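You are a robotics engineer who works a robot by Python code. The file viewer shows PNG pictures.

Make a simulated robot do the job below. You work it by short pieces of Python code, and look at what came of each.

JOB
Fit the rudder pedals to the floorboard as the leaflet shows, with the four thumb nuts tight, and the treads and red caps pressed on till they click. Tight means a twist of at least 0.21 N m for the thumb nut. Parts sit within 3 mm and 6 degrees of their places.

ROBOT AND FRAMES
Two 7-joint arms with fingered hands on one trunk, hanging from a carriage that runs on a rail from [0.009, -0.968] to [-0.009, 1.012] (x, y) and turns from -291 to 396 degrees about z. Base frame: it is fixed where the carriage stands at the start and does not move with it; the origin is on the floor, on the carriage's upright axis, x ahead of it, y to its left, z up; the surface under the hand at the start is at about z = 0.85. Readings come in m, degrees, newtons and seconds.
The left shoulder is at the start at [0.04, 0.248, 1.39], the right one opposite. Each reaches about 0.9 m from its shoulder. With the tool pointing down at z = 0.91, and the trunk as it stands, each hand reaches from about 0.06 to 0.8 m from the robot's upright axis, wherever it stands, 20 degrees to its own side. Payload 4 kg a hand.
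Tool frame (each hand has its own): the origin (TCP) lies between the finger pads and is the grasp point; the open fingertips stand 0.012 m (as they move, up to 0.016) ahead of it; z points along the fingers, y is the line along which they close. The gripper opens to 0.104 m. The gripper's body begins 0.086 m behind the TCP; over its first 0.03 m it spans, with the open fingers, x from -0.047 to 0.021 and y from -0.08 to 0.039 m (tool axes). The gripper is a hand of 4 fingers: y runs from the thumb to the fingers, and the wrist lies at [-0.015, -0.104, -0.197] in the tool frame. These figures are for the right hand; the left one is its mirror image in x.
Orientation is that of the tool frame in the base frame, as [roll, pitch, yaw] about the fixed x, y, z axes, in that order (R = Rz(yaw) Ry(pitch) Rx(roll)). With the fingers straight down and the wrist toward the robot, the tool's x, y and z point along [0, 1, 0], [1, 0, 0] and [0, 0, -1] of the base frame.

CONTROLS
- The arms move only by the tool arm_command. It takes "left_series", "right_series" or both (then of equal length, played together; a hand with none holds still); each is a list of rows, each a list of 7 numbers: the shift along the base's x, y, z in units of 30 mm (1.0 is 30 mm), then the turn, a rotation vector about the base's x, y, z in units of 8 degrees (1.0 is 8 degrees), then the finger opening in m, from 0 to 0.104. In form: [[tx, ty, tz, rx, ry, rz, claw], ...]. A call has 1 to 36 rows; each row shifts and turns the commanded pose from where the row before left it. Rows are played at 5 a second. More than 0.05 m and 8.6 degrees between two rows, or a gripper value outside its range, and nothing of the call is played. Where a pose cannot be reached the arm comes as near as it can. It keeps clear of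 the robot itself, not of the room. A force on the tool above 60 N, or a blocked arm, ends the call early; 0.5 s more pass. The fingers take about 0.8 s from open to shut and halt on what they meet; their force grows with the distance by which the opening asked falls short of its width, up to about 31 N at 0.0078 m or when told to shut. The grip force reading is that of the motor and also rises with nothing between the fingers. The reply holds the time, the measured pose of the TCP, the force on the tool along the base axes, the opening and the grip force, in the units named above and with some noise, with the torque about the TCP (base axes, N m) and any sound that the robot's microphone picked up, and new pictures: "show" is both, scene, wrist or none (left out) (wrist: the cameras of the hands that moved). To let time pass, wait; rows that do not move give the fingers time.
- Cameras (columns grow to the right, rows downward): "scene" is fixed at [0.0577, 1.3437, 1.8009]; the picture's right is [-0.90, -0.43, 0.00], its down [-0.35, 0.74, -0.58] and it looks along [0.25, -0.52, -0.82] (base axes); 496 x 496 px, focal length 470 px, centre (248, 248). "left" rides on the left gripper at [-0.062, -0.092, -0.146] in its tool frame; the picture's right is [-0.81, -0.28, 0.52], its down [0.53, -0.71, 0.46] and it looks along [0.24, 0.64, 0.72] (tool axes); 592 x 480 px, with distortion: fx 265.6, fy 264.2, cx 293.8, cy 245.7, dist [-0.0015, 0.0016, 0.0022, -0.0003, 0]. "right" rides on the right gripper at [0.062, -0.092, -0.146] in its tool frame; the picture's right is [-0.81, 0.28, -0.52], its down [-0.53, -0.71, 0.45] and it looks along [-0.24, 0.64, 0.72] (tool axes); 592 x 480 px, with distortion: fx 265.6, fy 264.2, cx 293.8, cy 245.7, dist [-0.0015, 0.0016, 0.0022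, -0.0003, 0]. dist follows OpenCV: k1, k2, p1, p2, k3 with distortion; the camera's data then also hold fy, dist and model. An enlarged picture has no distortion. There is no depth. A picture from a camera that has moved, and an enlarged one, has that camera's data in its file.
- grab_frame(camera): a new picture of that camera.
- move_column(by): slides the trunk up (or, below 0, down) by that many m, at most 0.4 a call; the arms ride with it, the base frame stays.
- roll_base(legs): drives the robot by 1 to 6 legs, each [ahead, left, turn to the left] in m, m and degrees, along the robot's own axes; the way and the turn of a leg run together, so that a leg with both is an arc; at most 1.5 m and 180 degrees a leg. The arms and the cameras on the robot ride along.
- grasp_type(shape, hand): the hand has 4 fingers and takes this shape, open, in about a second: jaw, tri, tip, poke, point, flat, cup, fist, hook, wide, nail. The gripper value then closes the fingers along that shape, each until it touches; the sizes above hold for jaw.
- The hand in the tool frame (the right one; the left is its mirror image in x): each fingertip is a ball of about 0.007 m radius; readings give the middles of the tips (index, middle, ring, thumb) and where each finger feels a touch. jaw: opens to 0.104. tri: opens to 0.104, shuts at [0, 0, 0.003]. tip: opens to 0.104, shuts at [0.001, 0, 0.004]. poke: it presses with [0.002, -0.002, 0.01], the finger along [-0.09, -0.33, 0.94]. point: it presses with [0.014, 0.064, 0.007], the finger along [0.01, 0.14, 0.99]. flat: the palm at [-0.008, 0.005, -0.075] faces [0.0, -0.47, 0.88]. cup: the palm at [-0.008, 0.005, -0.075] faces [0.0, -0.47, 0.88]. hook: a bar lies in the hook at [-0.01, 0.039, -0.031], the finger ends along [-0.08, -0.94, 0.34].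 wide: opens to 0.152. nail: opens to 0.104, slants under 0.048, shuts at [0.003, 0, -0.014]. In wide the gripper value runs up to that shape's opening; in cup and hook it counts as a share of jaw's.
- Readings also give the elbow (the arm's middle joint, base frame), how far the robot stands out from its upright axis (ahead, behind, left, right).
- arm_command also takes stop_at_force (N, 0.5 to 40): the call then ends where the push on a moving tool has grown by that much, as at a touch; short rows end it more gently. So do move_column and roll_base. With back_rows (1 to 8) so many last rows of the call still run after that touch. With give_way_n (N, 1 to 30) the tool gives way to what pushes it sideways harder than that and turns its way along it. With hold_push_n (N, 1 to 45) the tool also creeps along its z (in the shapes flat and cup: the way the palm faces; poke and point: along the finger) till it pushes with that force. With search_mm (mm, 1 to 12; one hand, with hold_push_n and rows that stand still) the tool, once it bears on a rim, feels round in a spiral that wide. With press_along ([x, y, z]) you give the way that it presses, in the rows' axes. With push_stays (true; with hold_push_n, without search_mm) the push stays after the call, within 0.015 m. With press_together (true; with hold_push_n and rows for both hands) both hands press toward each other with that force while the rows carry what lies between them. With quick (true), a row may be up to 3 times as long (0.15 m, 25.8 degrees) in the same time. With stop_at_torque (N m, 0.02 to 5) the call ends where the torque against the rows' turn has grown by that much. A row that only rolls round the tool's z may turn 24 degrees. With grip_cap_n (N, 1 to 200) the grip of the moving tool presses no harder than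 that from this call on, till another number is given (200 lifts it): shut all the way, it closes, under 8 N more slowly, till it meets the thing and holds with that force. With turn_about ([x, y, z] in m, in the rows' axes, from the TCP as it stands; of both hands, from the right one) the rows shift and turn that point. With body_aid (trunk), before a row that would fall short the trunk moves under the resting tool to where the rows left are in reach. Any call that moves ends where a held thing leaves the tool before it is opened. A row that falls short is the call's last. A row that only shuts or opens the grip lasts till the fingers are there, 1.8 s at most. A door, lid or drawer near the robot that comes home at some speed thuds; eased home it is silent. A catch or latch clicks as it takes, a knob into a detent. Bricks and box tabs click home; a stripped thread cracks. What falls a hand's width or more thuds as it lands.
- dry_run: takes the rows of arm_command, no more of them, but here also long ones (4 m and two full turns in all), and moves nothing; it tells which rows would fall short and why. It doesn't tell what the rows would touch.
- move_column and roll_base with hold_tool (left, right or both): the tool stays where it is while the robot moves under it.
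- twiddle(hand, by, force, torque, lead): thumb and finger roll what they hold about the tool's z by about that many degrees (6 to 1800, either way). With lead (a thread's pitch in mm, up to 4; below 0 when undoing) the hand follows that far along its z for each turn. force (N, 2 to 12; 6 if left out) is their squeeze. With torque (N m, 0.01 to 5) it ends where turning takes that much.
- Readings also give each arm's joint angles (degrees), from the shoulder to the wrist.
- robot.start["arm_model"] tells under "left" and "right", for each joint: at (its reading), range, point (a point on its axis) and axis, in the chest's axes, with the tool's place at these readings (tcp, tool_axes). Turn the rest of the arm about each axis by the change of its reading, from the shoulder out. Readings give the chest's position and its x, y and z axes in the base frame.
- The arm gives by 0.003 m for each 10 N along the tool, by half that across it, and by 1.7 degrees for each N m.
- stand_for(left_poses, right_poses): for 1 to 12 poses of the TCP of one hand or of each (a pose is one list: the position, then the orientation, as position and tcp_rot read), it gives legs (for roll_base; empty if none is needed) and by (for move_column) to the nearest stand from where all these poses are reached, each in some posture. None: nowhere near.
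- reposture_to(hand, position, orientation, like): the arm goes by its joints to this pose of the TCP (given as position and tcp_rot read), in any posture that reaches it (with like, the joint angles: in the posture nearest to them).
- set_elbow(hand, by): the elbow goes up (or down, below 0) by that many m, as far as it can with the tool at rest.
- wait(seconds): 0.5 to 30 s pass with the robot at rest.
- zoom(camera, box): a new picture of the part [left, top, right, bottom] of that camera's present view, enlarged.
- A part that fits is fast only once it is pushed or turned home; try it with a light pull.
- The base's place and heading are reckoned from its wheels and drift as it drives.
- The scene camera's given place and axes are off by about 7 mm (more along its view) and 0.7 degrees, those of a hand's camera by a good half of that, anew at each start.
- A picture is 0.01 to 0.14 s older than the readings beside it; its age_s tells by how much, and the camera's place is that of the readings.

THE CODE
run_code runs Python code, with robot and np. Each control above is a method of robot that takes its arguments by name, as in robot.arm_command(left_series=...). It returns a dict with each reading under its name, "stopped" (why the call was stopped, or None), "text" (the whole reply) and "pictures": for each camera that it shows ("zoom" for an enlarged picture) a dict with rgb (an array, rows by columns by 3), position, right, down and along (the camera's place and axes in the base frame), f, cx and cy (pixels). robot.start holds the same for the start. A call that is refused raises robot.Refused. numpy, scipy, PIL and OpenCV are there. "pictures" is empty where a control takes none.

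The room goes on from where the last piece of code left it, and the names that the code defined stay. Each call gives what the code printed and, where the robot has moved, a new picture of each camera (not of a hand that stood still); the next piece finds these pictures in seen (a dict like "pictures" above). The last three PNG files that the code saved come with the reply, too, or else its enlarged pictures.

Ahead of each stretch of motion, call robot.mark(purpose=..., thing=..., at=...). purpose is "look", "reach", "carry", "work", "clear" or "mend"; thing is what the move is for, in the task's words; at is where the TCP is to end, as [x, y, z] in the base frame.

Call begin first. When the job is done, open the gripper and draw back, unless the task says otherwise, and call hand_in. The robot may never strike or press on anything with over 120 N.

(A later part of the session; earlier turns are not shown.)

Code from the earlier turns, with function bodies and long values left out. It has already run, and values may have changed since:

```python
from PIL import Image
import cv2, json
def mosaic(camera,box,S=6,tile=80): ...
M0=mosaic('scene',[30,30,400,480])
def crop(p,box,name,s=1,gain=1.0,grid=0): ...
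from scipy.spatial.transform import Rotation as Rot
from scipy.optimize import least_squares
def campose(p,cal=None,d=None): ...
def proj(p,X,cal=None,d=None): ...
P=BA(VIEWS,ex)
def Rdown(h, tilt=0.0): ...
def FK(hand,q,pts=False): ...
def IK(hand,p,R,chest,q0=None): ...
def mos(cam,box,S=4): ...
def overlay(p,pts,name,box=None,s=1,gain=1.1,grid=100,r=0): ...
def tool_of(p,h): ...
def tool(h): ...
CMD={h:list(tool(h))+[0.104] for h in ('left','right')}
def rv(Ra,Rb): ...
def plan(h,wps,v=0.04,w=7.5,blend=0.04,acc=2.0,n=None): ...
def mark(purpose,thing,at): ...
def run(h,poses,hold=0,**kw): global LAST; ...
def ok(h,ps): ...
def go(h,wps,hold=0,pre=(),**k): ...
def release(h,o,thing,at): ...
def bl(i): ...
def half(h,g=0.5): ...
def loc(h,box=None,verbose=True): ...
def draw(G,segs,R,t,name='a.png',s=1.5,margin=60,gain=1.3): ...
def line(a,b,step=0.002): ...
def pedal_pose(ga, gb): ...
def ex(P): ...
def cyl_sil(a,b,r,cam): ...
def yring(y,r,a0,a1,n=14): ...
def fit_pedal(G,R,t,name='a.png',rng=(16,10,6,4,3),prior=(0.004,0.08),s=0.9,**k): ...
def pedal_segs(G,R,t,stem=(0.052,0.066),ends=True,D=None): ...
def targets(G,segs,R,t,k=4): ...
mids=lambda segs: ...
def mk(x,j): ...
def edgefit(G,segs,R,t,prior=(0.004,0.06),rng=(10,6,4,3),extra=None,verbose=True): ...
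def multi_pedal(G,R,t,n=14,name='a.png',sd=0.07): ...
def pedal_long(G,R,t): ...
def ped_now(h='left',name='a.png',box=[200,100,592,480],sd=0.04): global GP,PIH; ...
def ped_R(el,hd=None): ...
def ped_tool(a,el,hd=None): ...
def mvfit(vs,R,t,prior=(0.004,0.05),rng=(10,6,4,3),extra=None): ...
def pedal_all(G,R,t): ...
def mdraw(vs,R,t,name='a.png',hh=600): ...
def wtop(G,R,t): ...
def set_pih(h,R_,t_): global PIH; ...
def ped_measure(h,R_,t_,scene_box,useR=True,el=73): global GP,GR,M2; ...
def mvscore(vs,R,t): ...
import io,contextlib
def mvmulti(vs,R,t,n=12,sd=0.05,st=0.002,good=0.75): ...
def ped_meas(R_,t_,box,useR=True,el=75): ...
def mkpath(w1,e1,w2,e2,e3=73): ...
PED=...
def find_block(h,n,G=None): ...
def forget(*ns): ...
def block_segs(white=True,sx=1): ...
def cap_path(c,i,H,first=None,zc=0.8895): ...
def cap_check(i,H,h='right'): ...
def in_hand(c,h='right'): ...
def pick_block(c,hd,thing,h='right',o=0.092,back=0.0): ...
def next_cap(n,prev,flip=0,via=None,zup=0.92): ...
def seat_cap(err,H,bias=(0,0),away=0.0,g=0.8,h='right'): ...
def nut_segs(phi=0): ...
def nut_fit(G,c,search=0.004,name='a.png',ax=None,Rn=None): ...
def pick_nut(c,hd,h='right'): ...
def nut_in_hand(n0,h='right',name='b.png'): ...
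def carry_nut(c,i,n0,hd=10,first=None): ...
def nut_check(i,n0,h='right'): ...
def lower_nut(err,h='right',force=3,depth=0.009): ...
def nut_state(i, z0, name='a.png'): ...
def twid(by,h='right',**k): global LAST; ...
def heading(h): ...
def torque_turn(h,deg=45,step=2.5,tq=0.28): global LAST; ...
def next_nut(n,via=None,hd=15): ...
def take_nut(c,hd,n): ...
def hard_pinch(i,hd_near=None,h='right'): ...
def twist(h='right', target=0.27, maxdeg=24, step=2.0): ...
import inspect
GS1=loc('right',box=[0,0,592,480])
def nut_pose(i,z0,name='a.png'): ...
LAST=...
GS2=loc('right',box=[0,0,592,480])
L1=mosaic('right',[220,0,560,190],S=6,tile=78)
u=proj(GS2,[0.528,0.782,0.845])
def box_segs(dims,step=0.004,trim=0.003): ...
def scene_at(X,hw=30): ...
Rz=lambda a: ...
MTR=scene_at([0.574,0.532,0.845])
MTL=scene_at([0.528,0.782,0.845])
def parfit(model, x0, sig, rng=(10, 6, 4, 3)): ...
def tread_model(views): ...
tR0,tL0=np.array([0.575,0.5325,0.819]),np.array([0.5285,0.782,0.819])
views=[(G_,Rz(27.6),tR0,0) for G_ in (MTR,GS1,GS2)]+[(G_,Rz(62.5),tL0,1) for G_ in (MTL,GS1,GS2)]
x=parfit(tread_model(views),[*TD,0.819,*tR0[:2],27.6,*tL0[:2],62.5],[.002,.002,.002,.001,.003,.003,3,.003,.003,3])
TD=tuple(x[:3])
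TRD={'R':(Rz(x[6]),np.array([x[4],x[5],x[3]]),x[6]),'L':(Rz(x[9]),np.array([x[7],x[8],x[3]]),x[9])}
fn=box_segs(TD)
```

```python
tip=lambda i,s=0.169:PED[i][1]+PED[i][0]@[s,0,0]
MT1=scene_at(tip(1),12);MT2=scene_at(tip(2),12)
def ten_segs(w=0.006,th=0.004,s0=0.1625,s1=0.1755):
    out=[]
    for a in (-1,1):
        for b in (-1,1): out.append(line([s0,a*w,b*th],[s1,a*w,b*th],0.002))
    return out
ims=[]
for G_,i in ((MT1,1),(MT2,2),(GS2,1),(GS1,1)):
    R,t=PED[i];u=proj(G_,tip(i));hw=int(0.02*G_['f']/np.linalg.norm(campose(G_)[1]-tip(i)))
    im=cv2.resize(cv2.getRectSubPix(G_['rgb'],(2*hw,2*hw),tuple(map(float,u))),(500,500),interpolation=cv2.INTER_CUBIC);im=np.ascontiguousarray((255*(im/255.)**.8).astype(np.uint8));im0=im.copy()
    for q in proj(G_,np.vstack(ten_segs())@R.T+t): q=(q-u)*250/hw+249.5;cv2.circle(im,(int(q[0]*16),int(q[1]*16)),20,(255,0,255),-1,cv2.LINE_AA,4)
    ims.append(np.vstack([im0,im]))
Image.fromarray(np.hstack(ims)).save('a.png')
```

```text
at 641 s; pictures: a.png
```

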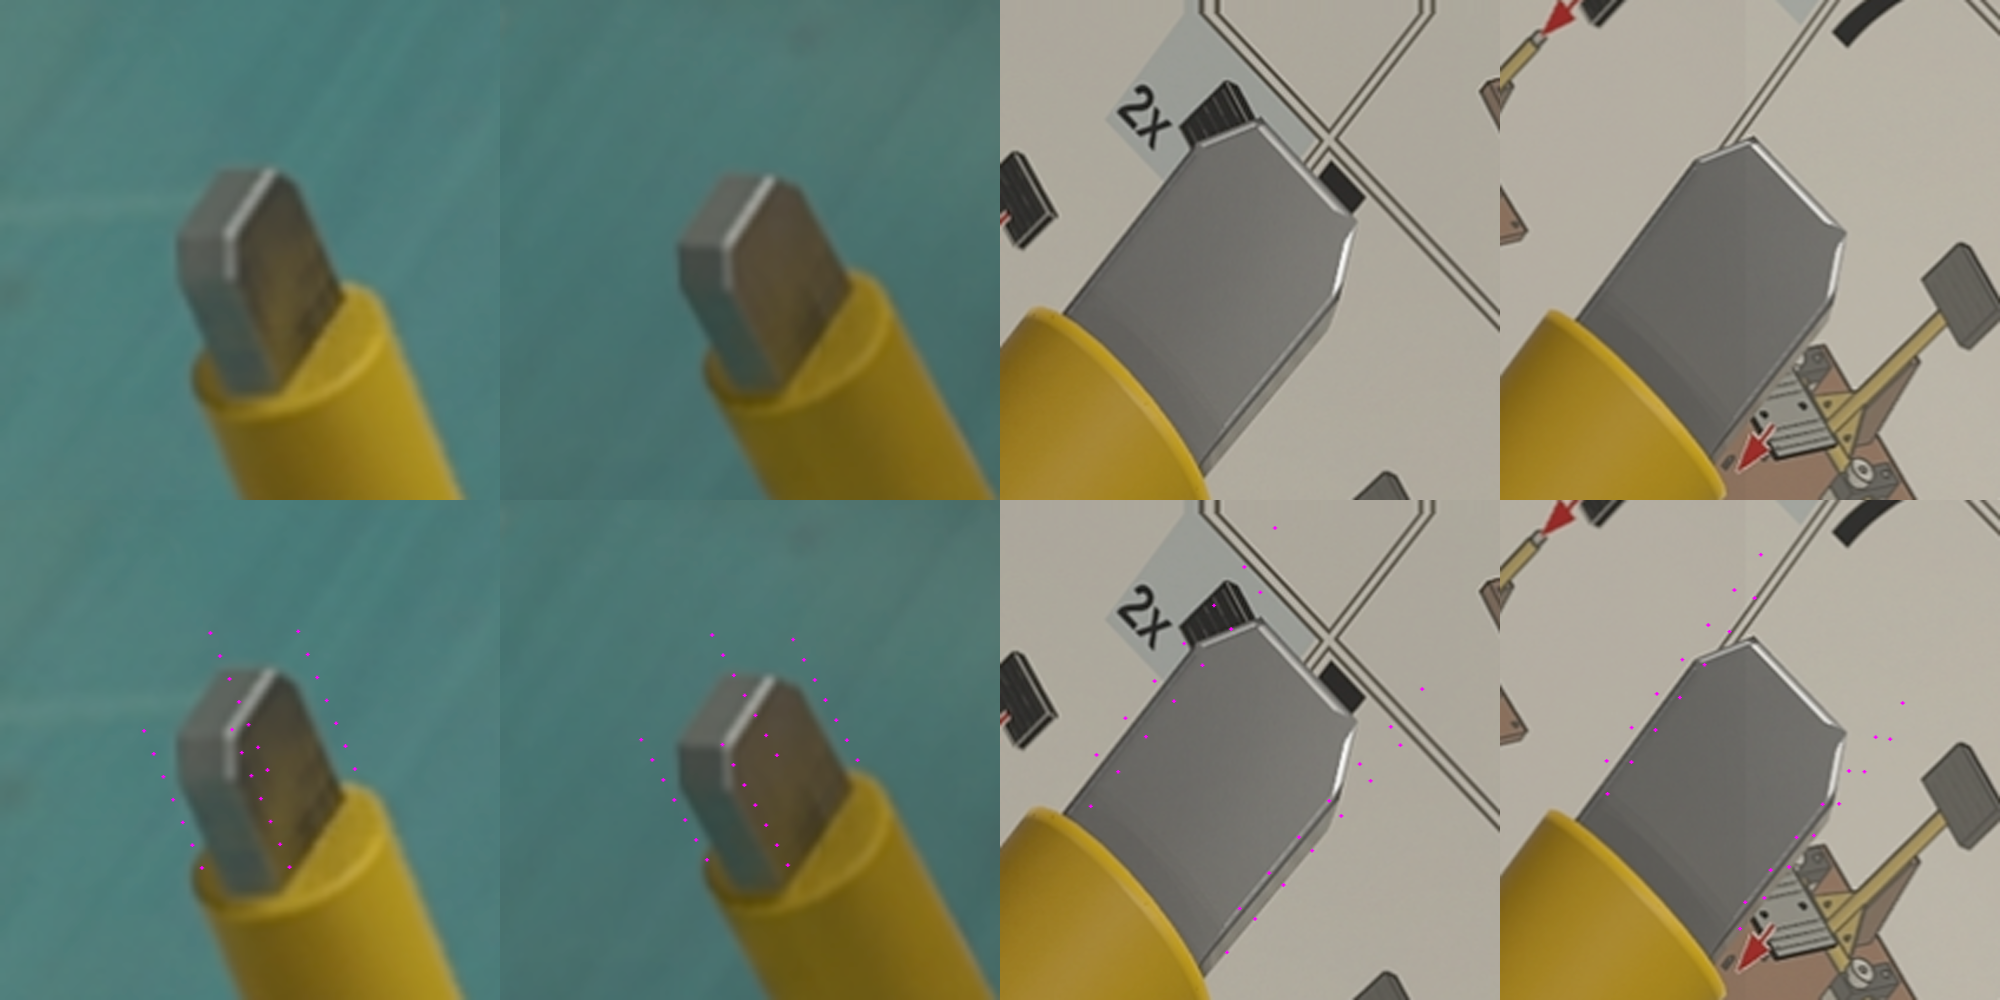

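```python
def ten_model_segs(cam,s0,s1,w,th,ch,cw,n=6):
    # in pedal frame; cam = camera in pedal frame
    sz=np.sign(cam[2]);sy=np.sign(cam[1]);L=lambda a,b:np.linspace(np.array(a)*.9+np.array(b)*.1,np.array(a)*.1+np.array(b)*.9,n)
    z=sz*th;S=[]
    for k in (1,-1):
        S+=[L([s0+0.004,k*w,z],[s1-ch,k*w,z]),L([s1-ch,k*w,z],[s1,k*(w-cw),z])]
    S+=[L([s1,w-cw,z],[s1,-w+cw,z]),L([s0+0.004,sy*w,-z],[s1-ch,sy*w,-z])]
    if cam[0]>s1: S+=[L([s1,w-cw,-z],[s1,-w+cw,-z]),L([s1,w-cw,-z],[s1,w-cw,z]),L([s1,-w+cw,-z],[s1,-w+cw,z])]
    a0=np.arctan2(cam[2],cam[1]);a=a0+np.radians(np.linspace(-70,70,14));S+=[np.stack([s0+0*a,0.008*np.cos(a),0.008*np.sin(a)],1)]
    for k in (1,-1):
        b=a0+k*np.arccos(0.008/np.hypot(cam[1],cam[2]));S+=[L([s0-0.012,0.008*np.cos(b),0.008*np.sin(b)],[s0-0.002,0.008*np.cos(b),0.008*np.sin(b)])]
    return S
def tmodel(x):
    out=[]
    for G_,i in ((MT1,1),(MT2,2),(GS2,1),(GS1,1)):
        R,t=PED[i];t=t+R@np.r_[0,x[6+2*(i-1):8+2*(i-1)]];cam=(campose(G_)[1]-t)@R
        out.append((G_,[s@R.T+t for s in ten_model_segs(cam,*x[:6])]))
    return out
x=parfit(tmodel,[0.158,0.1745,0.006,0.0025,0.003,0.0022,0,0,0,0],[.003,.003,.0005,.0007,.001,.001,.002,.002,.002,.002],rng=(16,10,6,4,3));print(np.round(x*1000,2));TEN=x[:6].copy()
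ims=[]
for (G_,sg),i in zip(tmodel(x),(1,2,1,1)):
    u=proj(G_,tip(i,0.163));hw=int(0.02*G_['f']/np.linalg.norm(campose(G_)[1]-tip(i)))
    im=cv2.resize(cv2.getRectSubPix(G_['rgb'],(2*hw,2*hw),tuple(map(float,u))),(450,450),interpolation=cv2.INTER_CUBIC);im=np.ascontiguousarray((255*(im/255.)**.8).astype(np.uint8))
    for q in proj(G_,np.vstack(sg)): q=(q-u)*225/hw+224.5;cv2.circle(im,(int(q[0]*16),int(q[1]*16)),20,(255,0,255),-1,cv2.LINE_AA,4)
    ims.append(im)
Image.fromarray(np.hstack(ims)).save('a.png');xt=x
```

```text
inl [0.85, 0.94, 0.83, 0.75]
[158.92 172.51   5.94   2.49   3.23   2.2   -0.19  -0.47  -0.36  -0.56]
at 641 s; pictures: a.png
```

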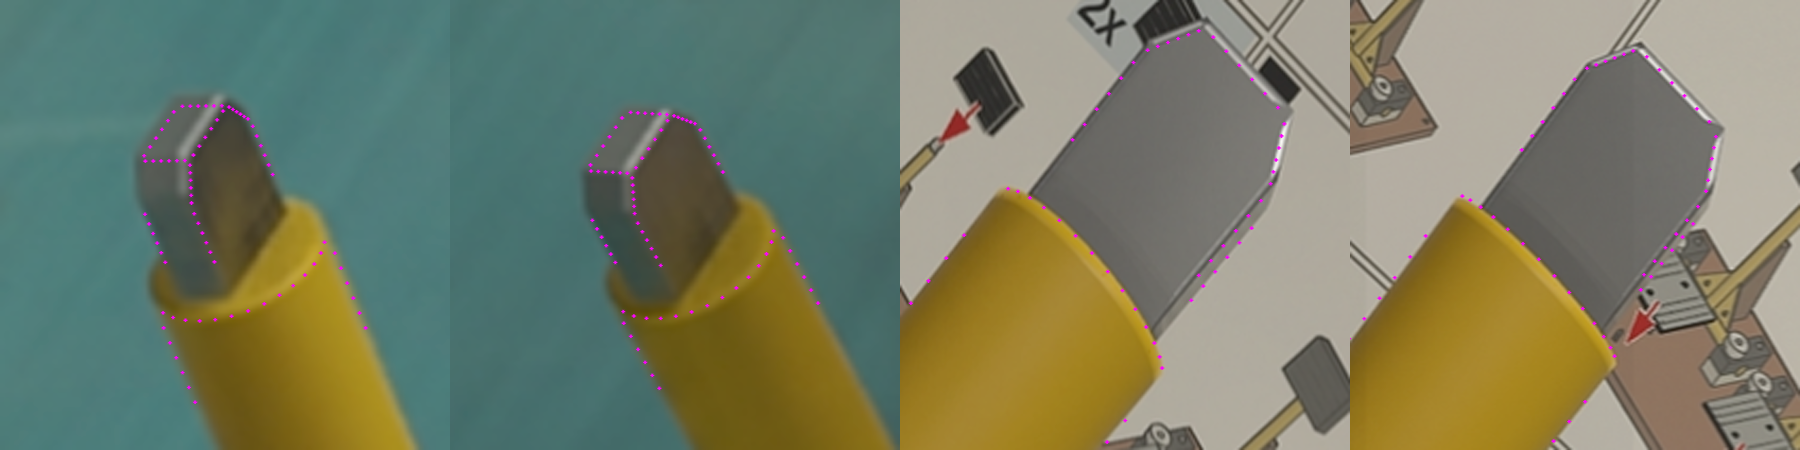

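```python
for i in (1,2): PED[i]=(PED[i][0],PED[i][1]+PED[i][0]@np.r_[0,xt[4+2*i:6+2*i]])
print([j['range'] for j in robot.start['arm_model']['right']['joints']] if 'joints' in robot.start['arm_model']['right'] else robot.start['arm_model']['right'])
print(LAST['right_joint angles'],LAST['left_joint angles'],LAST['chest position'])
```

```text
{'at': [21.32, -4.77, -54.62, 121.35, -17.12, -114.95, 45.82], 'range': [[-66.0, 170.0], [-23.0, 147.0], [-147.0, 147.0], [2.0, 144.0], [-164.0, 164.0], [-115.0, 115.0], [-172.0, 172.0]], 'point': [[0.04, -0.1765, 0.0], [0.04, -0.2483, 0.0], [0.0753, -0.2402, -0.0903], [0.1734, -0.1963, -0.2928], [0.2194, -0.1079, -0.2321], [0.2794, 0.0476, -0.0608], [0.3125, 0.0476, -0.1047]], 'axis': [[0.0, -1.0, 0.0], [-0.9315, 0.0, -0.3637], [0.3624, 0.0832, -0.9283], [0.777, -0.577, 0.2516], [0.251, 0.6505, 0.7168], [0.5727, -0.6968, 0.4319], [0.6017, -0.0006, -0.7987]], 'slides': [False, False, False, False, False, False, False], 'tcp': [0.3838, 0.0625, -0.2581], 'tool_axes': [[0.0002, 1.0, -0.0006], [1.0, -0.0002, -0.0002], [-0.0002, -0.0006, -1.0]]}
[-13.5, 44.4, -37.1, 121.7, -1.4, -52.7, 45.0] [-23.7, 36.3, 27.0, 97.2, 72.5, -67.5, -59.0] [-0.0065, 0.6619, 1.4016]
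at 641 s; pictures: none, as the robot has not moved
```

```python
def tread_tool(i,s):
    R,t=PED[i];Rt=np.array([R[:,1],-R[:,2],-R[:,0]]).T
    return t+R@[s,0,0],Rt
GD=0.014 # TCP below tread top
poses={'pickR':(TRD['R'][1]+[0,0,0.048-GD],Rdown(27.7)),'hovR':(TRD['R'][1]+[0,0,0.2],Rdown(15,10)),'p1h':tread_tool(1,0.225),'p1':tread_tool(1,0.193),'pickL':(TRD['L'][1]+[0,0,0.048-GD],Rdown(62.2)),'p2h':tread_tool(2,0.225),'p2':tread_tool(2,0.193)}
print(np.linalg.det(poses['p1'][1]),np.degrees(rv(poses['p1'][1],Rdown(0,22.3))))
for dz in (0,0.06,0.12,0.18):
    ch=np.array(LAST['chest position'])+[0,0,dz];q=LAST['right_joint angles'];print('dz',dz)
    for n,(p,R) in poses.items():
        q,e,m=IK('right',p,R,ch,q);print('  ',n,np.round(q),round(e,1),round(m))
```

```text
1.0 [-0.1553  0.0461 -0.4954]
dz 0
   pickR [ 32.  27. -56.  74.  34. -40.  14.] 0.0 50
   hovR [ 57.  38. -72.  92.  49. -64.  40.] 0.0 51
   p1h [ 75.  41. -92. 111.  60. -78.  73.] 0.0 33
   p1 [ 69.  41. -91. 112.  55. -78.  74.] 0.0 32
   pickL [ 46.   0. -76.  50.  59. -35. -18.] 0.0 23
   p2h [ 79.   7. -97.  88.  64. -80.  84.] 0.0 30
   p2 [ 74.   7. -96.  89.  59. -80.  85.] 0.0 30
dz 0.06
   pickR [ 33.  22. -59.  60.  36. -30.  10.] 0.0 45
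   hovR [ 49.  34. -68.  85.  43. -60.  37.] 0.0 55
   p1h [ 63.  39. -88. 107.  52. -77.  71.] 0.0 37
   p1 [ 57.  39. -86. 106.  47. -76.  71.] 0.0 38
   pickL [ 44. -11. -75.  25.  75. -27. -41.] 0.0 12
   p2h [ 68.   7. -94.  84.  54. -79.  81.] 0.0 30
   p2 [ 63.   6. -92.  83.  49. -79.  81.] 0.0 29
dz 0.12
   pickR [ 35.  13. -64.  39.  49. -19.  -3.] 0.0 36
   hovR [ 42.  29. -63.  77.  38. -55.  32.] 0.0 52
   p1h [ 53.  37. -83. 100.  44. -74.  67.] 0.0 41
   p1 [ 47.  36. -80.  99.  39. -73.  66.] 0.0 42
   pickL [ 40. -18. -55.  10.  72. -23. -63.] 30.6 5
   p2h [ 58.   5. -89.  77.  45. -77.  76.] 0.0 28
   p2 [ 53.   4. -87.  75.  39. -76.  76.] 0.0 27
dz 0.18
   pickR [ 35.  -3. -16.  10.  58. -14. -64.] 23.1 8
   hovR [  56.   -6. -117.    2.  121.  -35.  -12.] 68.9 0
   p1h [  57.  -14. -134.    2.  120.  -58.   20.] 138.6 0
   p1 [  53.  -14. -135.    2.  118.  -53.   21.] 132.7 0
   pickL [ 37. -16. -63.  10.  85. -17. -70.] 70.1 7
   p2h [ 49.   2. -85.  67.  36. -73.  71.] 0.0 25
   p2 [ 44.   0. -83.  65.  32. -71.  70.] 0.0 23
at 641 s; pictures: none, as the robot has not moved
```

```python
Ms=mosaic('scene',[260,60,420,190]);Ms['cam']='scene'
p,R=tool('right');q=LAST['right_joint angles'];ch=np.array(LAST['chest position']);J=FK('right',q,True)[2]+ch
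pts={'cam':p+R@[0.062,-0.092,-0.146],'wr':p+R@[-0.015,-0.104,-0.197],'tcp':p};pts.update({'J%d'%(i+1):J[i] for i in range(7)})
overlay(Ms,pts,'a.png',s=1.5,gain=1.5);print(Ms['f']/np.linalg.norm(campose(Ms)[1]-pts['cam'])/1000*1.5,'px/mm');print(np.round((J-p)@R,3))
Ml=mosaic('scene',[80,320,260,480]);Ml['cam']='scene';crop(Ml,[0,0,2000,2000],'b.png',1,1.5)
```

```text
3.7031894225546895 px/mm
[[ 0.071 -0.299 -0.519]
 [ 0.001 -0.315 -0.519]
 [-0.062 -0.347 -0.452]
 [-0.2   -0.398 -0.276]
 [-0.15  -0.302 -0.232]
 [-0.016 -0.107 -0.198]
 [-0.016 -0.074 -0.154]]
at 641 s; pictures: a.png, b.png
```

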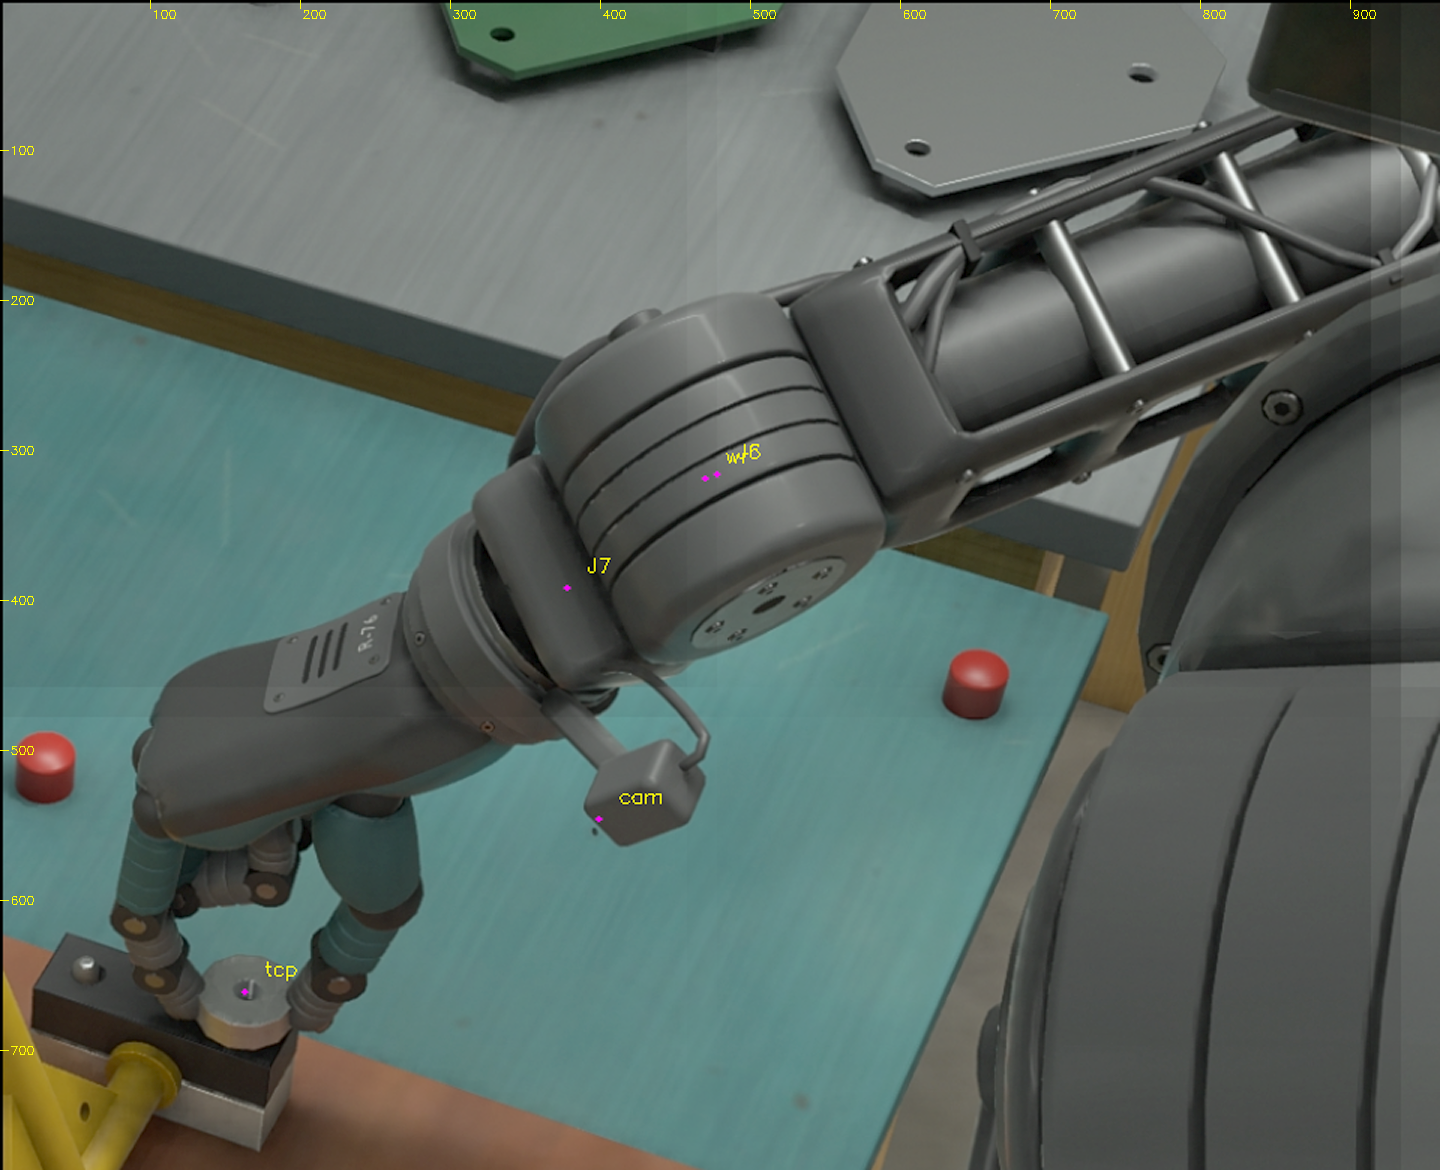

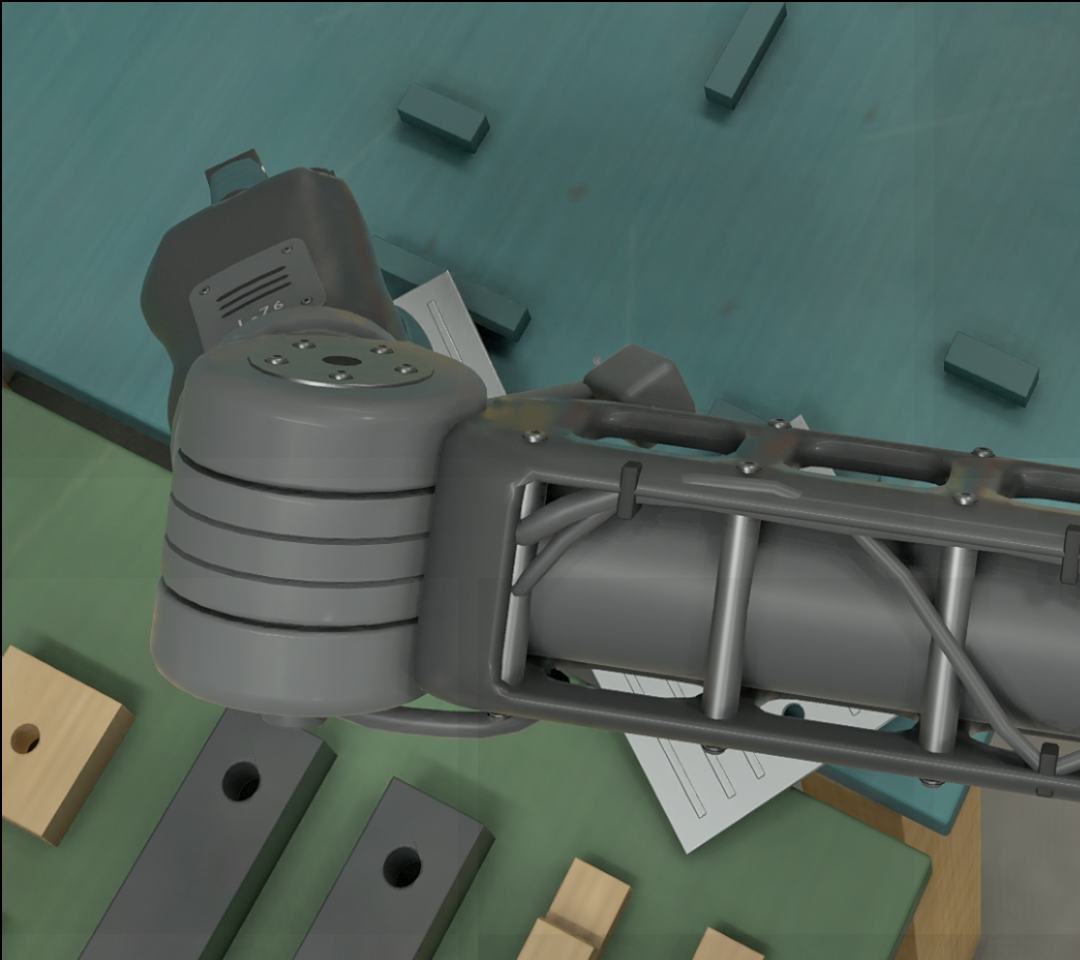

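```python
SPH=[([0.065,-0.100,-0.155],0.022,'cam'),([0.03,-0.085,-0.15],0.012,'brk'),([-0.015,-0.104,-0.197],0.058,'wrist'),([-0.015,-0.074,-0.154],0.045,'fl'),([-0.015,-0.05,-0.122],0.04,'fl2'),([-0.012,-0.012,-0.095],0.04,'palm'),([-0.012,0.02,-0.072],0.036,'knuck')]
OBS={}
def set_obs(treads=()):
    OBS.clear()
    for i in (1,2):
        R,t=PED[i];OBS['stem%d'%i]=(np.array([t+R@[s,0,0] for s in np.arange(0,0.174,0.006)]),0.008)
        OBS['post%d'%i]=(np.array([[x_,t[1],z_] for z_ in np.arange(0.84,0.94,0.01) for x_ in (0.405,0.415)]),0.009)
        if i in treads: OBS['tread%d'%i]=(np.array([t+R@[s,y_,z_] for s in np.linspace(0.162,0.204,5) for y_ in np.linspace(-0.037,0.037,9) for z_ in (-0.011,0.011)]),0.004)
    OBS['nuts']=(np.array([np.r_[P['S%d'%i][:2],0.872] for i in (1,2,3,4)]),0.017)
def body(h,p,R,o,q=None,held=None,ch=None):
    m=np.array([1,1,1.]) if h=='right' else np.array([-1,1,1.]);S=[(p+R@(np.array(c_)*m),r_,n) for c_,r_,n in SPH]
    e=o/2+0.008
    for z_,k in ((0.003,0),(-0.025,0.008),(-0.05,0.004)):
        S+=[(p+R@(np.array([x_,e+k,z_])*m),0.01,'finger') for x_ in (0.008,-0.01)]+[(p+R@[0,-e-k,z_],0.011,'thumb')]
    if q is not None:
        J=FK(h,q,True)[2]+ch;S+=[(J[5]+(J[3]-J[5])*s,0.05,'forearm') for s in np.linspace(0.1,1,10)]
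    if held is not None: S+=[(p+R@x_,0.003,'held') for x_ in held]
    return S
def clear(h,ps,held=None,dz=0,dy=0,verbose=True):
    ch=np.array(LAST['chest position'])+[0,dy,dz];q=LAST[h+'_joint angles'];worst={};mm=999
    for k,(p,R,o) in enumerate(ps):
        q,e,m=IK(h,p,R,ch,q);mm=min(mm,m if e<1 else -e)
        for c_,r_,n in body(h,p,R,o,q,held,ch):
            for on,(X,ro) in OBS.items():
                d=np.linalg.norm(X-c_,axis=1).min()-r_-ro
                if d<worst.get((n,on),(9,))[0]: worst[(n,on)]=(d,k)
    w=sorted(worst.items(),key=lambda a:a[1][0])[:6]
    if verbose: print(len(ps),'rows; joint margin',round(mm),[(a,b,round(d*1000),k) for (a,b),(d,k) in w],np.round(q))
    return w[0][1][0]
set_obs()
def lean(R,phi): return R@Rot.from_euler('y',phi,degrees=True).as_matrix()
for phi in (0,8,12,16):
    Rp=lean(Rdown(TRD['L'][2]),phi);pp=TRD['L'][1]+[0,0,0.048-GD];print(phi,np.round(Rp[:,2],2));clear('right',[(pp+[0,0,z],Rp,0.055) for z in (0.08,0.04,0)])
```

```text
0 [ 0.  0. -1.]
3 rows; joint margin 23 [('cam', 'stem2', 4, 2), ('brk', 'stem2', 31, 2), ('fl', 'stem2', 40, 2), ('forearm', 'stem1', 41, 2), ('wrist', 'stem2', 44, 2), ('fl2', 'stem2', 48, 1)] [ 46.   0. -76.  50.  59. -35. -18.]
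8 [-0.12  0.06 -0.99]
3 rows; joint margin 21 [('cam', 'stem2', 19, 2), ('forearm', 'stem1', 40, 2), ('brk', 'stem2', 51, 2), ('fl', 'stem2', 61, 2), ('fl2', 'stem2', 64, 1), ('wrist', 'stem2', 66, 2)] [ 47.  -2. -74.  42.  75. -38. -30.]
12 [-0.18  0.1  -0.98]
3 rows; joint margin 19 [('cam', 'stem2', 28, 2), ('forearm', 'stem1', 40, 2), ('brk', 'stem2', 61, 2), ('fl2', 'stem2', 72, 1), ('fl', 'stem2', 72, 2), ('thumb', 'stem2', 76, 0)] [ 48.  -4. -72.  37.  82. -40. -37.]
16 [-0.24  0.13 -0.96]
3 rows; joint margin 16 [('cam', 'stem2', 38, 2), ('forearm', 'stem1', 42, 2), ('brk', 'stem2', 72, 2), ('thumb', 'post2', 77, 0), ('fl2', 'stem2', 79, 1), ('thumb', 'stem2', 80, 0)] [ 49.  -7. -69.  29.  88. -43. -44.]
at 641 s; pictures: none, as the robot has not moved
```

```python
h='right';PHI=10
RpL=lean(Rdown(TRD['L'][2]),PHI);ppL=TRD['L'][1]+[0,0,0.048-GD]
p=CMD[h][0].copy();o_=CMD[h][2];CMD[h][2]=0.05
wp=[([p[0],p[1]-0.003,0.925],None,None),([0.42,0.465,0.965],Rdown(15),None),([0.545,0.53,0.975],lean(Rdown(25),5),None),([0.55,0.72,0.96],lean(Rdown(52),PHI),0.07),(ppL+[0,0,0.07],RpL,0.08),(ppL+[0,0,0.042],RpL,None)]
ps=plan(h,wp,blend=0.06);d=clear(h,ps[2:]);good=ok(h,ps);CMD[h][2]=o_
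if d>0.012 and good:
    release(h,0.05,'thumb nut',[p[0],p[1],0.925]);half(h,0.8);mark('reach','tread',list(ppL))
    r=go(h,wp,blend=0.06);print(r['right_joint angles'])
    r=robot.grasp_type(shape='tri',hand='right');LAST=r;CMD[h][2]=r['right_opening'];print(r['right_fingertips'],r['right_opening'])
    G1=loc(h,box=[0,0,592,480]);fn=box_segs(TD);draw(G1,fn(G1,*TRD['L'][:2]),*TRD['L'][:2],'a.png',1.5)
```

```text
14 rows; joint margin 17 [('thumb', 'nuts', 42, 0), ('cam', 'stem2', 46, 13), ('finger', 'stem1', 48, 0), ('finger', 'post1', 49, 0), ('knuck', 'stem1', 52, 0), ('thumb', 'stem1', 59, 4)] [ 49.   2. -74.  52.  73. -43. -23.]
t=642.6 right cmd=[0.3388 0.4882 0.8834] cam-cmd=[ 0.5  0.2 -1.6] read-cmd=[ 2.2 -1.3 -0.8] rerr=[ 0.2  0.  -0.2] F=[-0.1, -0.1, 0.6] T=[0.02, 0.01, -0.02] open=0.0504 gf=0.1
   > right_mean force: [-0.1, -0.31, 0.05]
t=646.3 right cmd=[0.5287 0.7825 0.895 ] cam-cmd=[ 0.   0.5 -2.6] read-cmd=[-0.   1.  -1.3] rerr=[-0.1  0.3 -0.1] F=[0.5, -0.1, -1.8] T=[-0.04, 0.01, 0.01] open=0.0813 gf=0.0
[39.9, -2.1, -53.3, 51.9, 56.3, -51.1, -28.1]
[[0.0079, 0.0575, 0.0039], [-0.0089, 0.0539, 0.0036], [-0.0246, -0.0069, -0.0543], [-0.0002, -0.0593, 0.0014]] 0.0951
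too few landmarks ['c2']
at 665 s; pictures: scene, right, a.png
```

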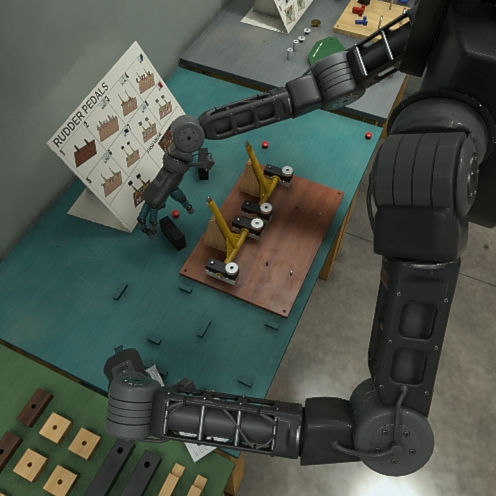

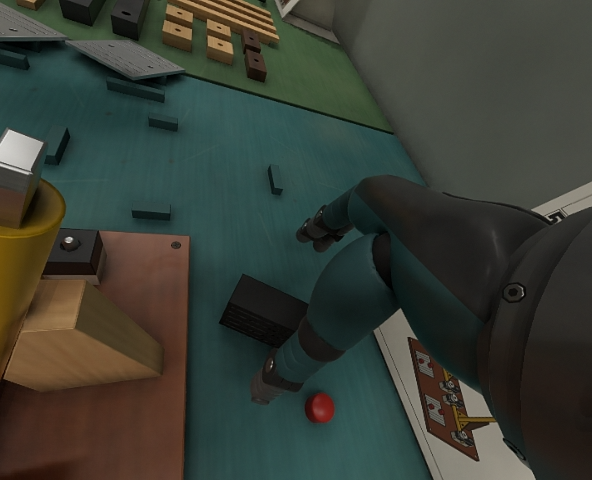

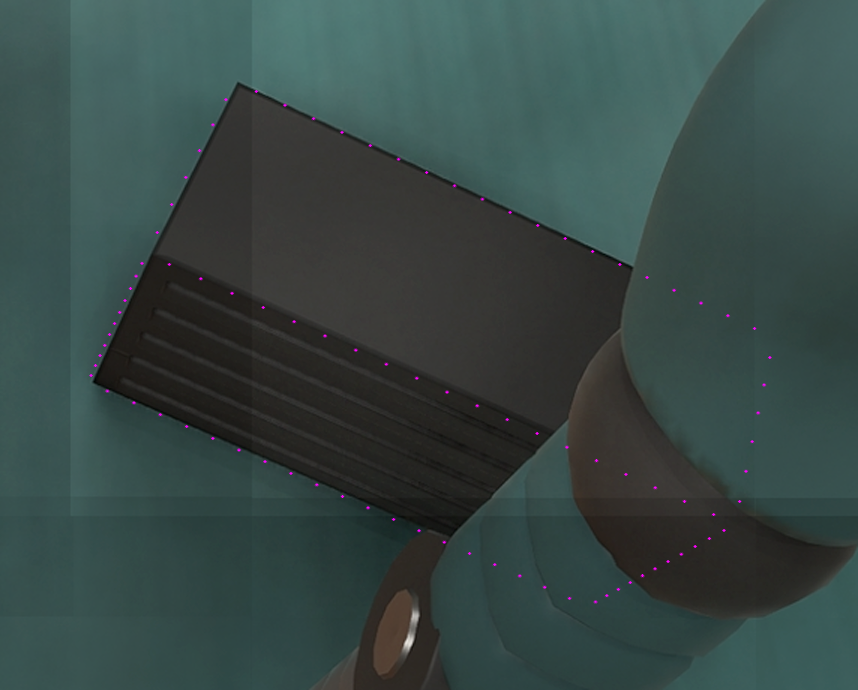

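```python
GHP=G1;GD=0.016;ppL=TRD['L'][1]+[0,0,0.048-GD]
half(h,0.6)
r=go(h,[(ppL+[0,0,0.02],RpL,0.06),(ppL,RpL,0.05)],v=0.015,blend=0.01)
if not r['stopped'] and abs(r['right_force'][2])<4:
    p,R,_=CMD[h];r=run(h,[(p,R,0.0)]*2,grip_cap_n=200);print(r['right_fingertips'])
G2=mos(h,[120,160,400,420]);Ms=scene_at(ppL,30)
mdraw([(G2,fn),(Ms,fn)],*TRD['L'][:2],'a.png',700)
```

```text
t=669.5 right cmd=[0.5287 0.7825 0.851 ] cam-cmd=[-0.7  0.1 -0.6] read-cmd=[ 0.3 -0.1 -0.4] rerr=[ 0.2 -0.2 -0.1] F=[0.4, -0.6, 0.1] T=[0.0, -0.01, 0.01] open=0.0399 gf=0.0
t=672.0 right cmd=[0.5287 0.7825 0.851 ] cam-cmd=[-0.6  0.3 -0.4] read-cmd=[ 0.2 -0.1 -0.9] rerr=[ 0.3 -0.2 -0.1] F=[0.3, -0.2, 0.5] T=[0.0, -0.01, -0.03] open=0.0185 gf=31.0
   > right_mean force: [0.04, 0.19, -0.16]
   > right_touch: [[0.0085, 0.0124, 0.0043], [-0.0092, 0.0134, 0.0031], -, [-0.0005, -0.0135, 0.0023]]
[[0.0093, 0.0171, 0.0037], [-0.0092, 0.0172, 0.0031], [-0.0247, -0.0061, -0.0629], [0.0003, -0.0172, 0.0025]]
at 672 s; pictures: scene, right, a.png
```

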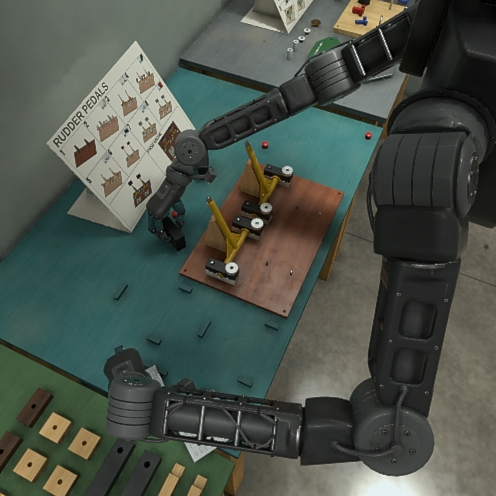

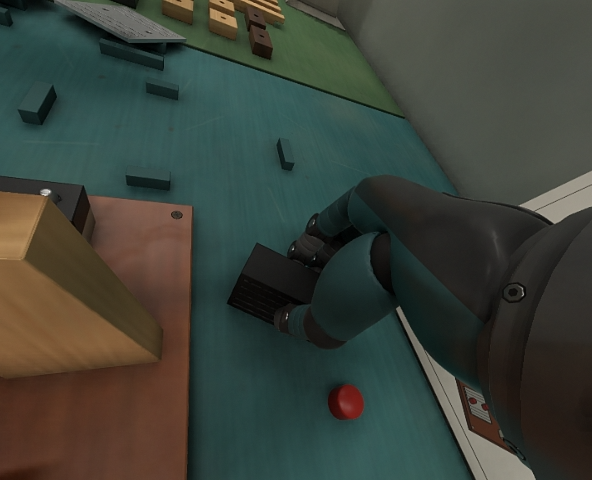

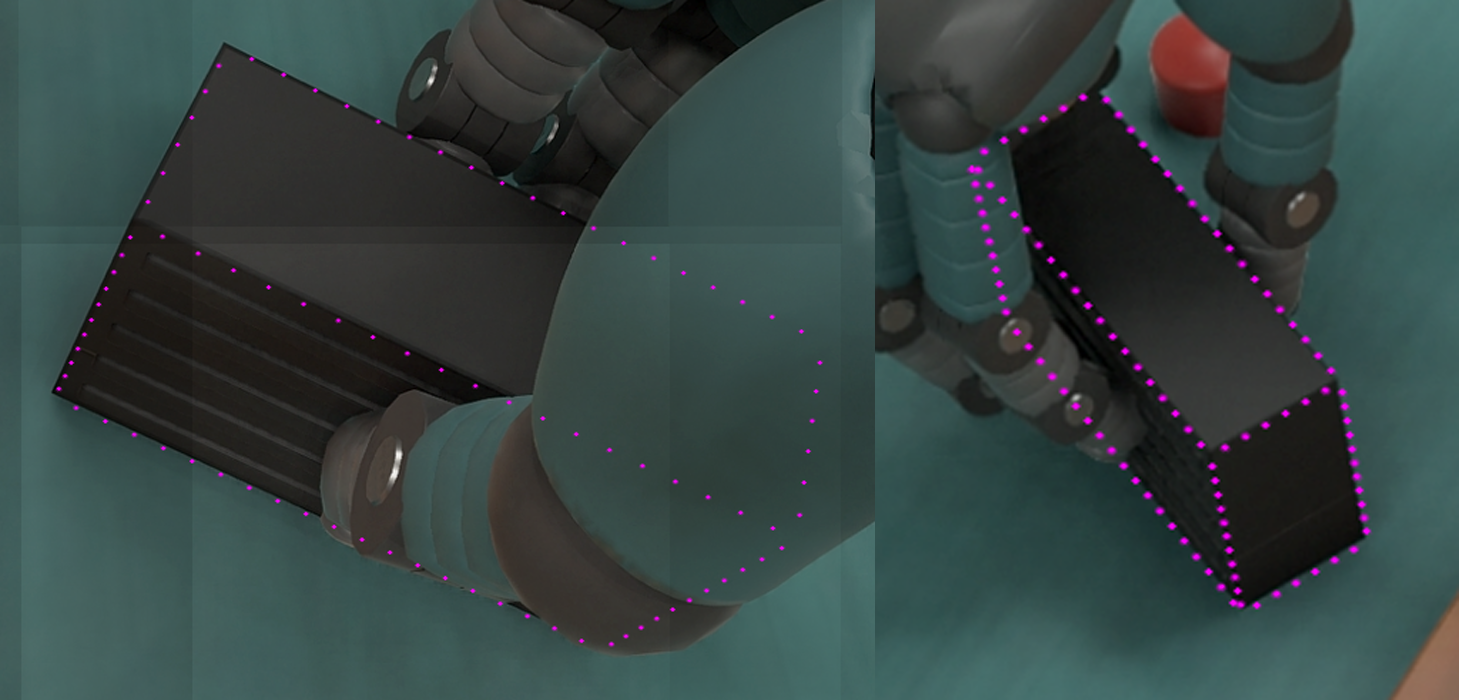

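```python
def tread_target(i,s):
    R,t=PED[i];return np.array([-R[:,2],R[:,1],R[:,0]]).T,t+R@[s,0,0]
def tool_for(Rt,tt,rel):
    R=Rt@rel[0].T;return tt-R@rel[1],R
def held_pts(rel): return [rel[1]+rel[0]@[x_,y_,z_] for x_ in (-0.012,0.012) for y_ in np.linspace(-0.038,0.038,7) for z_ in (0.003,0.024,0.045)]+[rel[1]+rel[0]@[0,0,0.003]]
with contextlib.redirect_stdout(io.StringIO()): Rm,tm=mvfit([(G2,fn),(Ms,fn)],*TRD['L'][:2],prior=(0.002,0.02))
print((tm-TRD['L'][1])*1000,np.degrees(rv(TRD['L'][0],Rm)))
p,R=tool_of(G2,h);rel=(R.T@Rm,R.T@(tm-p));print(np.round(rel[1]*1000,1),np.round(np.degrees(Rot.from_matrix(rel[0]@np.linalg.inv(RpL.T@TRD['L'][0])).as_rotvec()),2))
def carry_tread(i,rel,mid):
    p0,R0,_=CMD[h];ph,Rh=tool_for(*tread_target(i,0.181),rel);pa,_=tool_for(*tread_target(i,0.215),rel)
    Rmid=Rot.from_rotvec(rv(R0,Rh)*mid).as_matrix()@R0
    wp=[(p0+[0,0,0.04],None,None),([p0[0]-0.005,p0[1]*.7+pa[1]*.3,1.02],Rmid,None),(pa+[0.02,0,0.005],Rh,None),(pa,Rh,None),(ph,Rh,None)]
    ps=plan(h,wp,blend=0.04,acc=3,v=0.035);d=clear(h,ps[:-4],held_pts(rel));return wp,ps,d,ph
wp,ps,d,ph=carry_tread(2,rel,0.45)
if d>0.012 and ok(h,ps):
    mark('carry','tread',list(tool_for(*tread_target(2,0.159),rel)[0]));r=run(h,ps,hold=1);print(r['right_joint angles'])
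    G3=loc(h,box=[0,0,592,480]);Ms=scene_at(tip(2,0.17),36)
    mdraw([(G3,fn),(Ms,fn)],*tread_target(2,0.181),'a.png',700)
```

```text
[-0.4212 -0.0348  0.8259] [-0.3086 -0.2175 -0.7172]
[-5.6 -0.4 30.2] [ 0.37 -0.33  0.68]
11 rows; joint margin 20 [('cam', 'stem2', 24, 0), ('forearm', 'stem1', 42, 0), ('held', 'stem2', 46, 9), ('brk', 'stem2', 56, 0), ('thumb', 'stem2', 61, 9), ('fl', 'stem2', 67, 0)] [ 73.  13. -88.  88.  60. -72.  76.]
t=675.4 right cmd=[0.4445 0.7581 1.0434] cam-cmd=[ 0.1 -0.6 -0.4] read-cmd=[ 0.7 -0.6 -1. ] rerr=[ 0.1 -0.1 -0.1] F=[0.1, 0.9, -1.1] T=[0.01, -0.01, -0.01] open=0.0181 gf=31.1
   > right_touch: [[0.0094, 0.0132, 0.004], [-0.0055, 0.0142, 0.0034], -, [0.0, -0.0136, 0.0036]]
[50.4, 11.0, -69.2, 94.8, 39.5, -88.9, 75.4]
locate [ 0.5  0.1  0.3 -0.1 -0.8  0.6] {'P3': (0.5, 0.82), 'P4': (0.7, 0.77), 'q3': (0.5, 0.8), 'c2': (1.1, 0.88)}
at 675 s; pictures: scene, right, a.png
```

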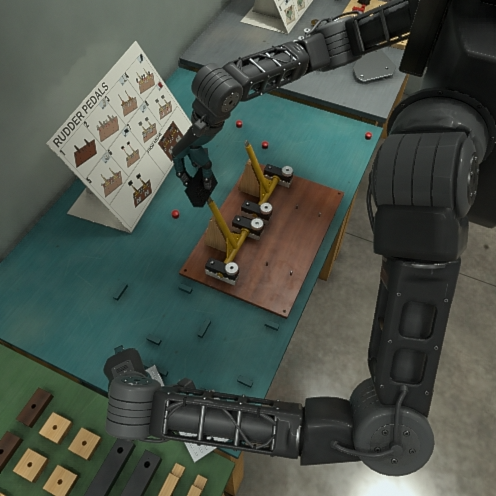

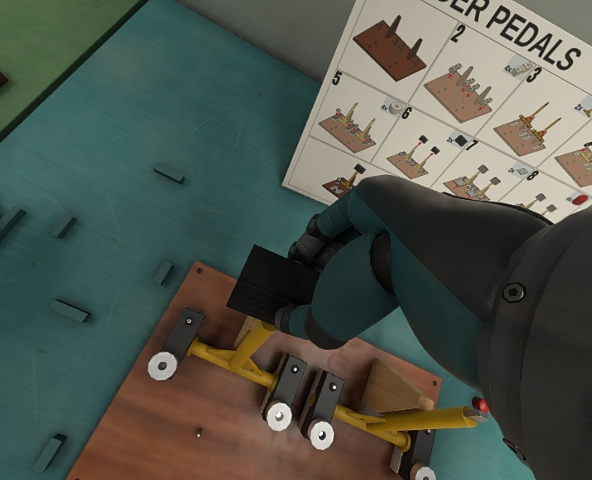

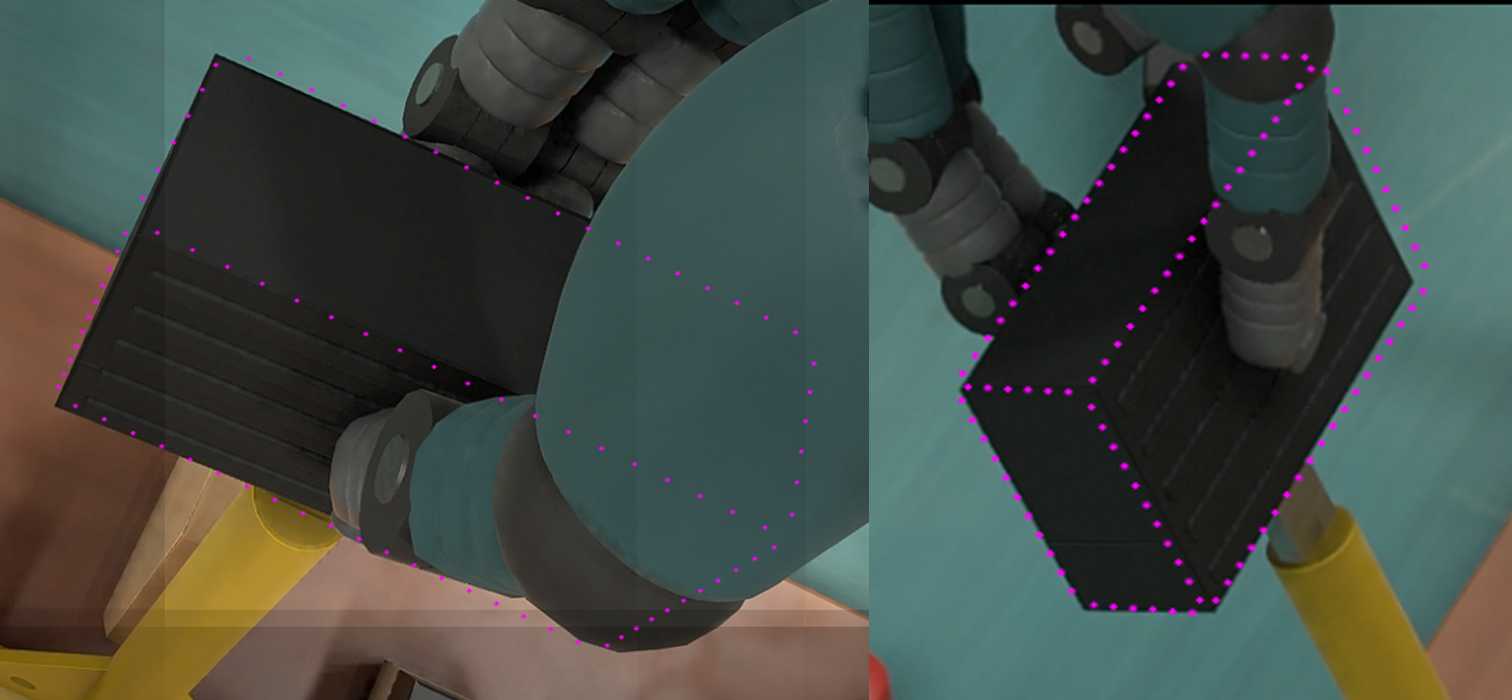

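```python
def tread_vis(G_,R,t):
    sg=box_segs(TD,step=0.003)(G_,R,t)
    if G_['cam']=='scene': return sg
    out=[]
    for s in sg:
        s=s[s[:,1]>0.008]
        if len(s)>2: out.append(s)
    return out
def stem_vis(G_,R,t):
    cam=(campose(G_)[1]-t)@R;a0=np.arctan2(cam[2],cam[1]);a=a0+np.radians(np.linspace(-70,70,14));s0=TEN[0]
    return [np.stack([s0+0*a,0.008*np.cos(a),0.008*np.sin(a)],1)]+cyl_sil([0.10,0,0],[s0-0.003,0,0],0.008,cam)
def tread_err(i,G_,Ms,s,guess=None,name='a.png',stem=True):
    Rt,tt=guess or tread_target(i,s);vs=[(G_,tread_vis),(Ms,tread_vis)]
    Rm,tm=mvfit(vs,Rt,tt,prior=(0.004,0.08),rng=(12,8,5,3,3));R,t=PED[i]
    if stem:
        md=lambda x:[(g,[q@R.T+t+R@[0,x[0],x[1]] for q in stem_vis(g,R,t)]) for g in (G_,Ms)]
        x=parfit(md,[0,0],[.002,.002],rng=(8,5,3));print('stem offset',np.round(x*1000,1));t=t+R@[0,x[0],x[1]]
    e=(tm-t)@R;er=np.degrees(rv(Rt if guess is None else tread_target(i,s)[0],Rm))@R
    print('tread bottom in pedal frame (s,y,n)',np.round(e*1000,1),'rot about (stem,y,n)',np.round(er,2))
    if name: mdraw([(g,lambda g,a,b:f_(g,a,b)+([((q@R.T+t)-tm)@Rm for q in stem_vis(g,R,t)] if stem else [])) for g,f_ in vs],Rm,tm,name,700)
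    return Rm,tm,e
Rm,tm,e=tread_err(2,G3,Ms,0.181)
```

```text
mvfit inl [0.97, 0.86]
inl [1.0, 0.73]
stem offset [1.1 0.7]
tread bottom in pedal frame (s,y,n) [180.5  -0.7  -2.2] rot about (stem,y,n) [ 3.63 -0.13 -0.34]
at 675 s; pictures: a.png
```

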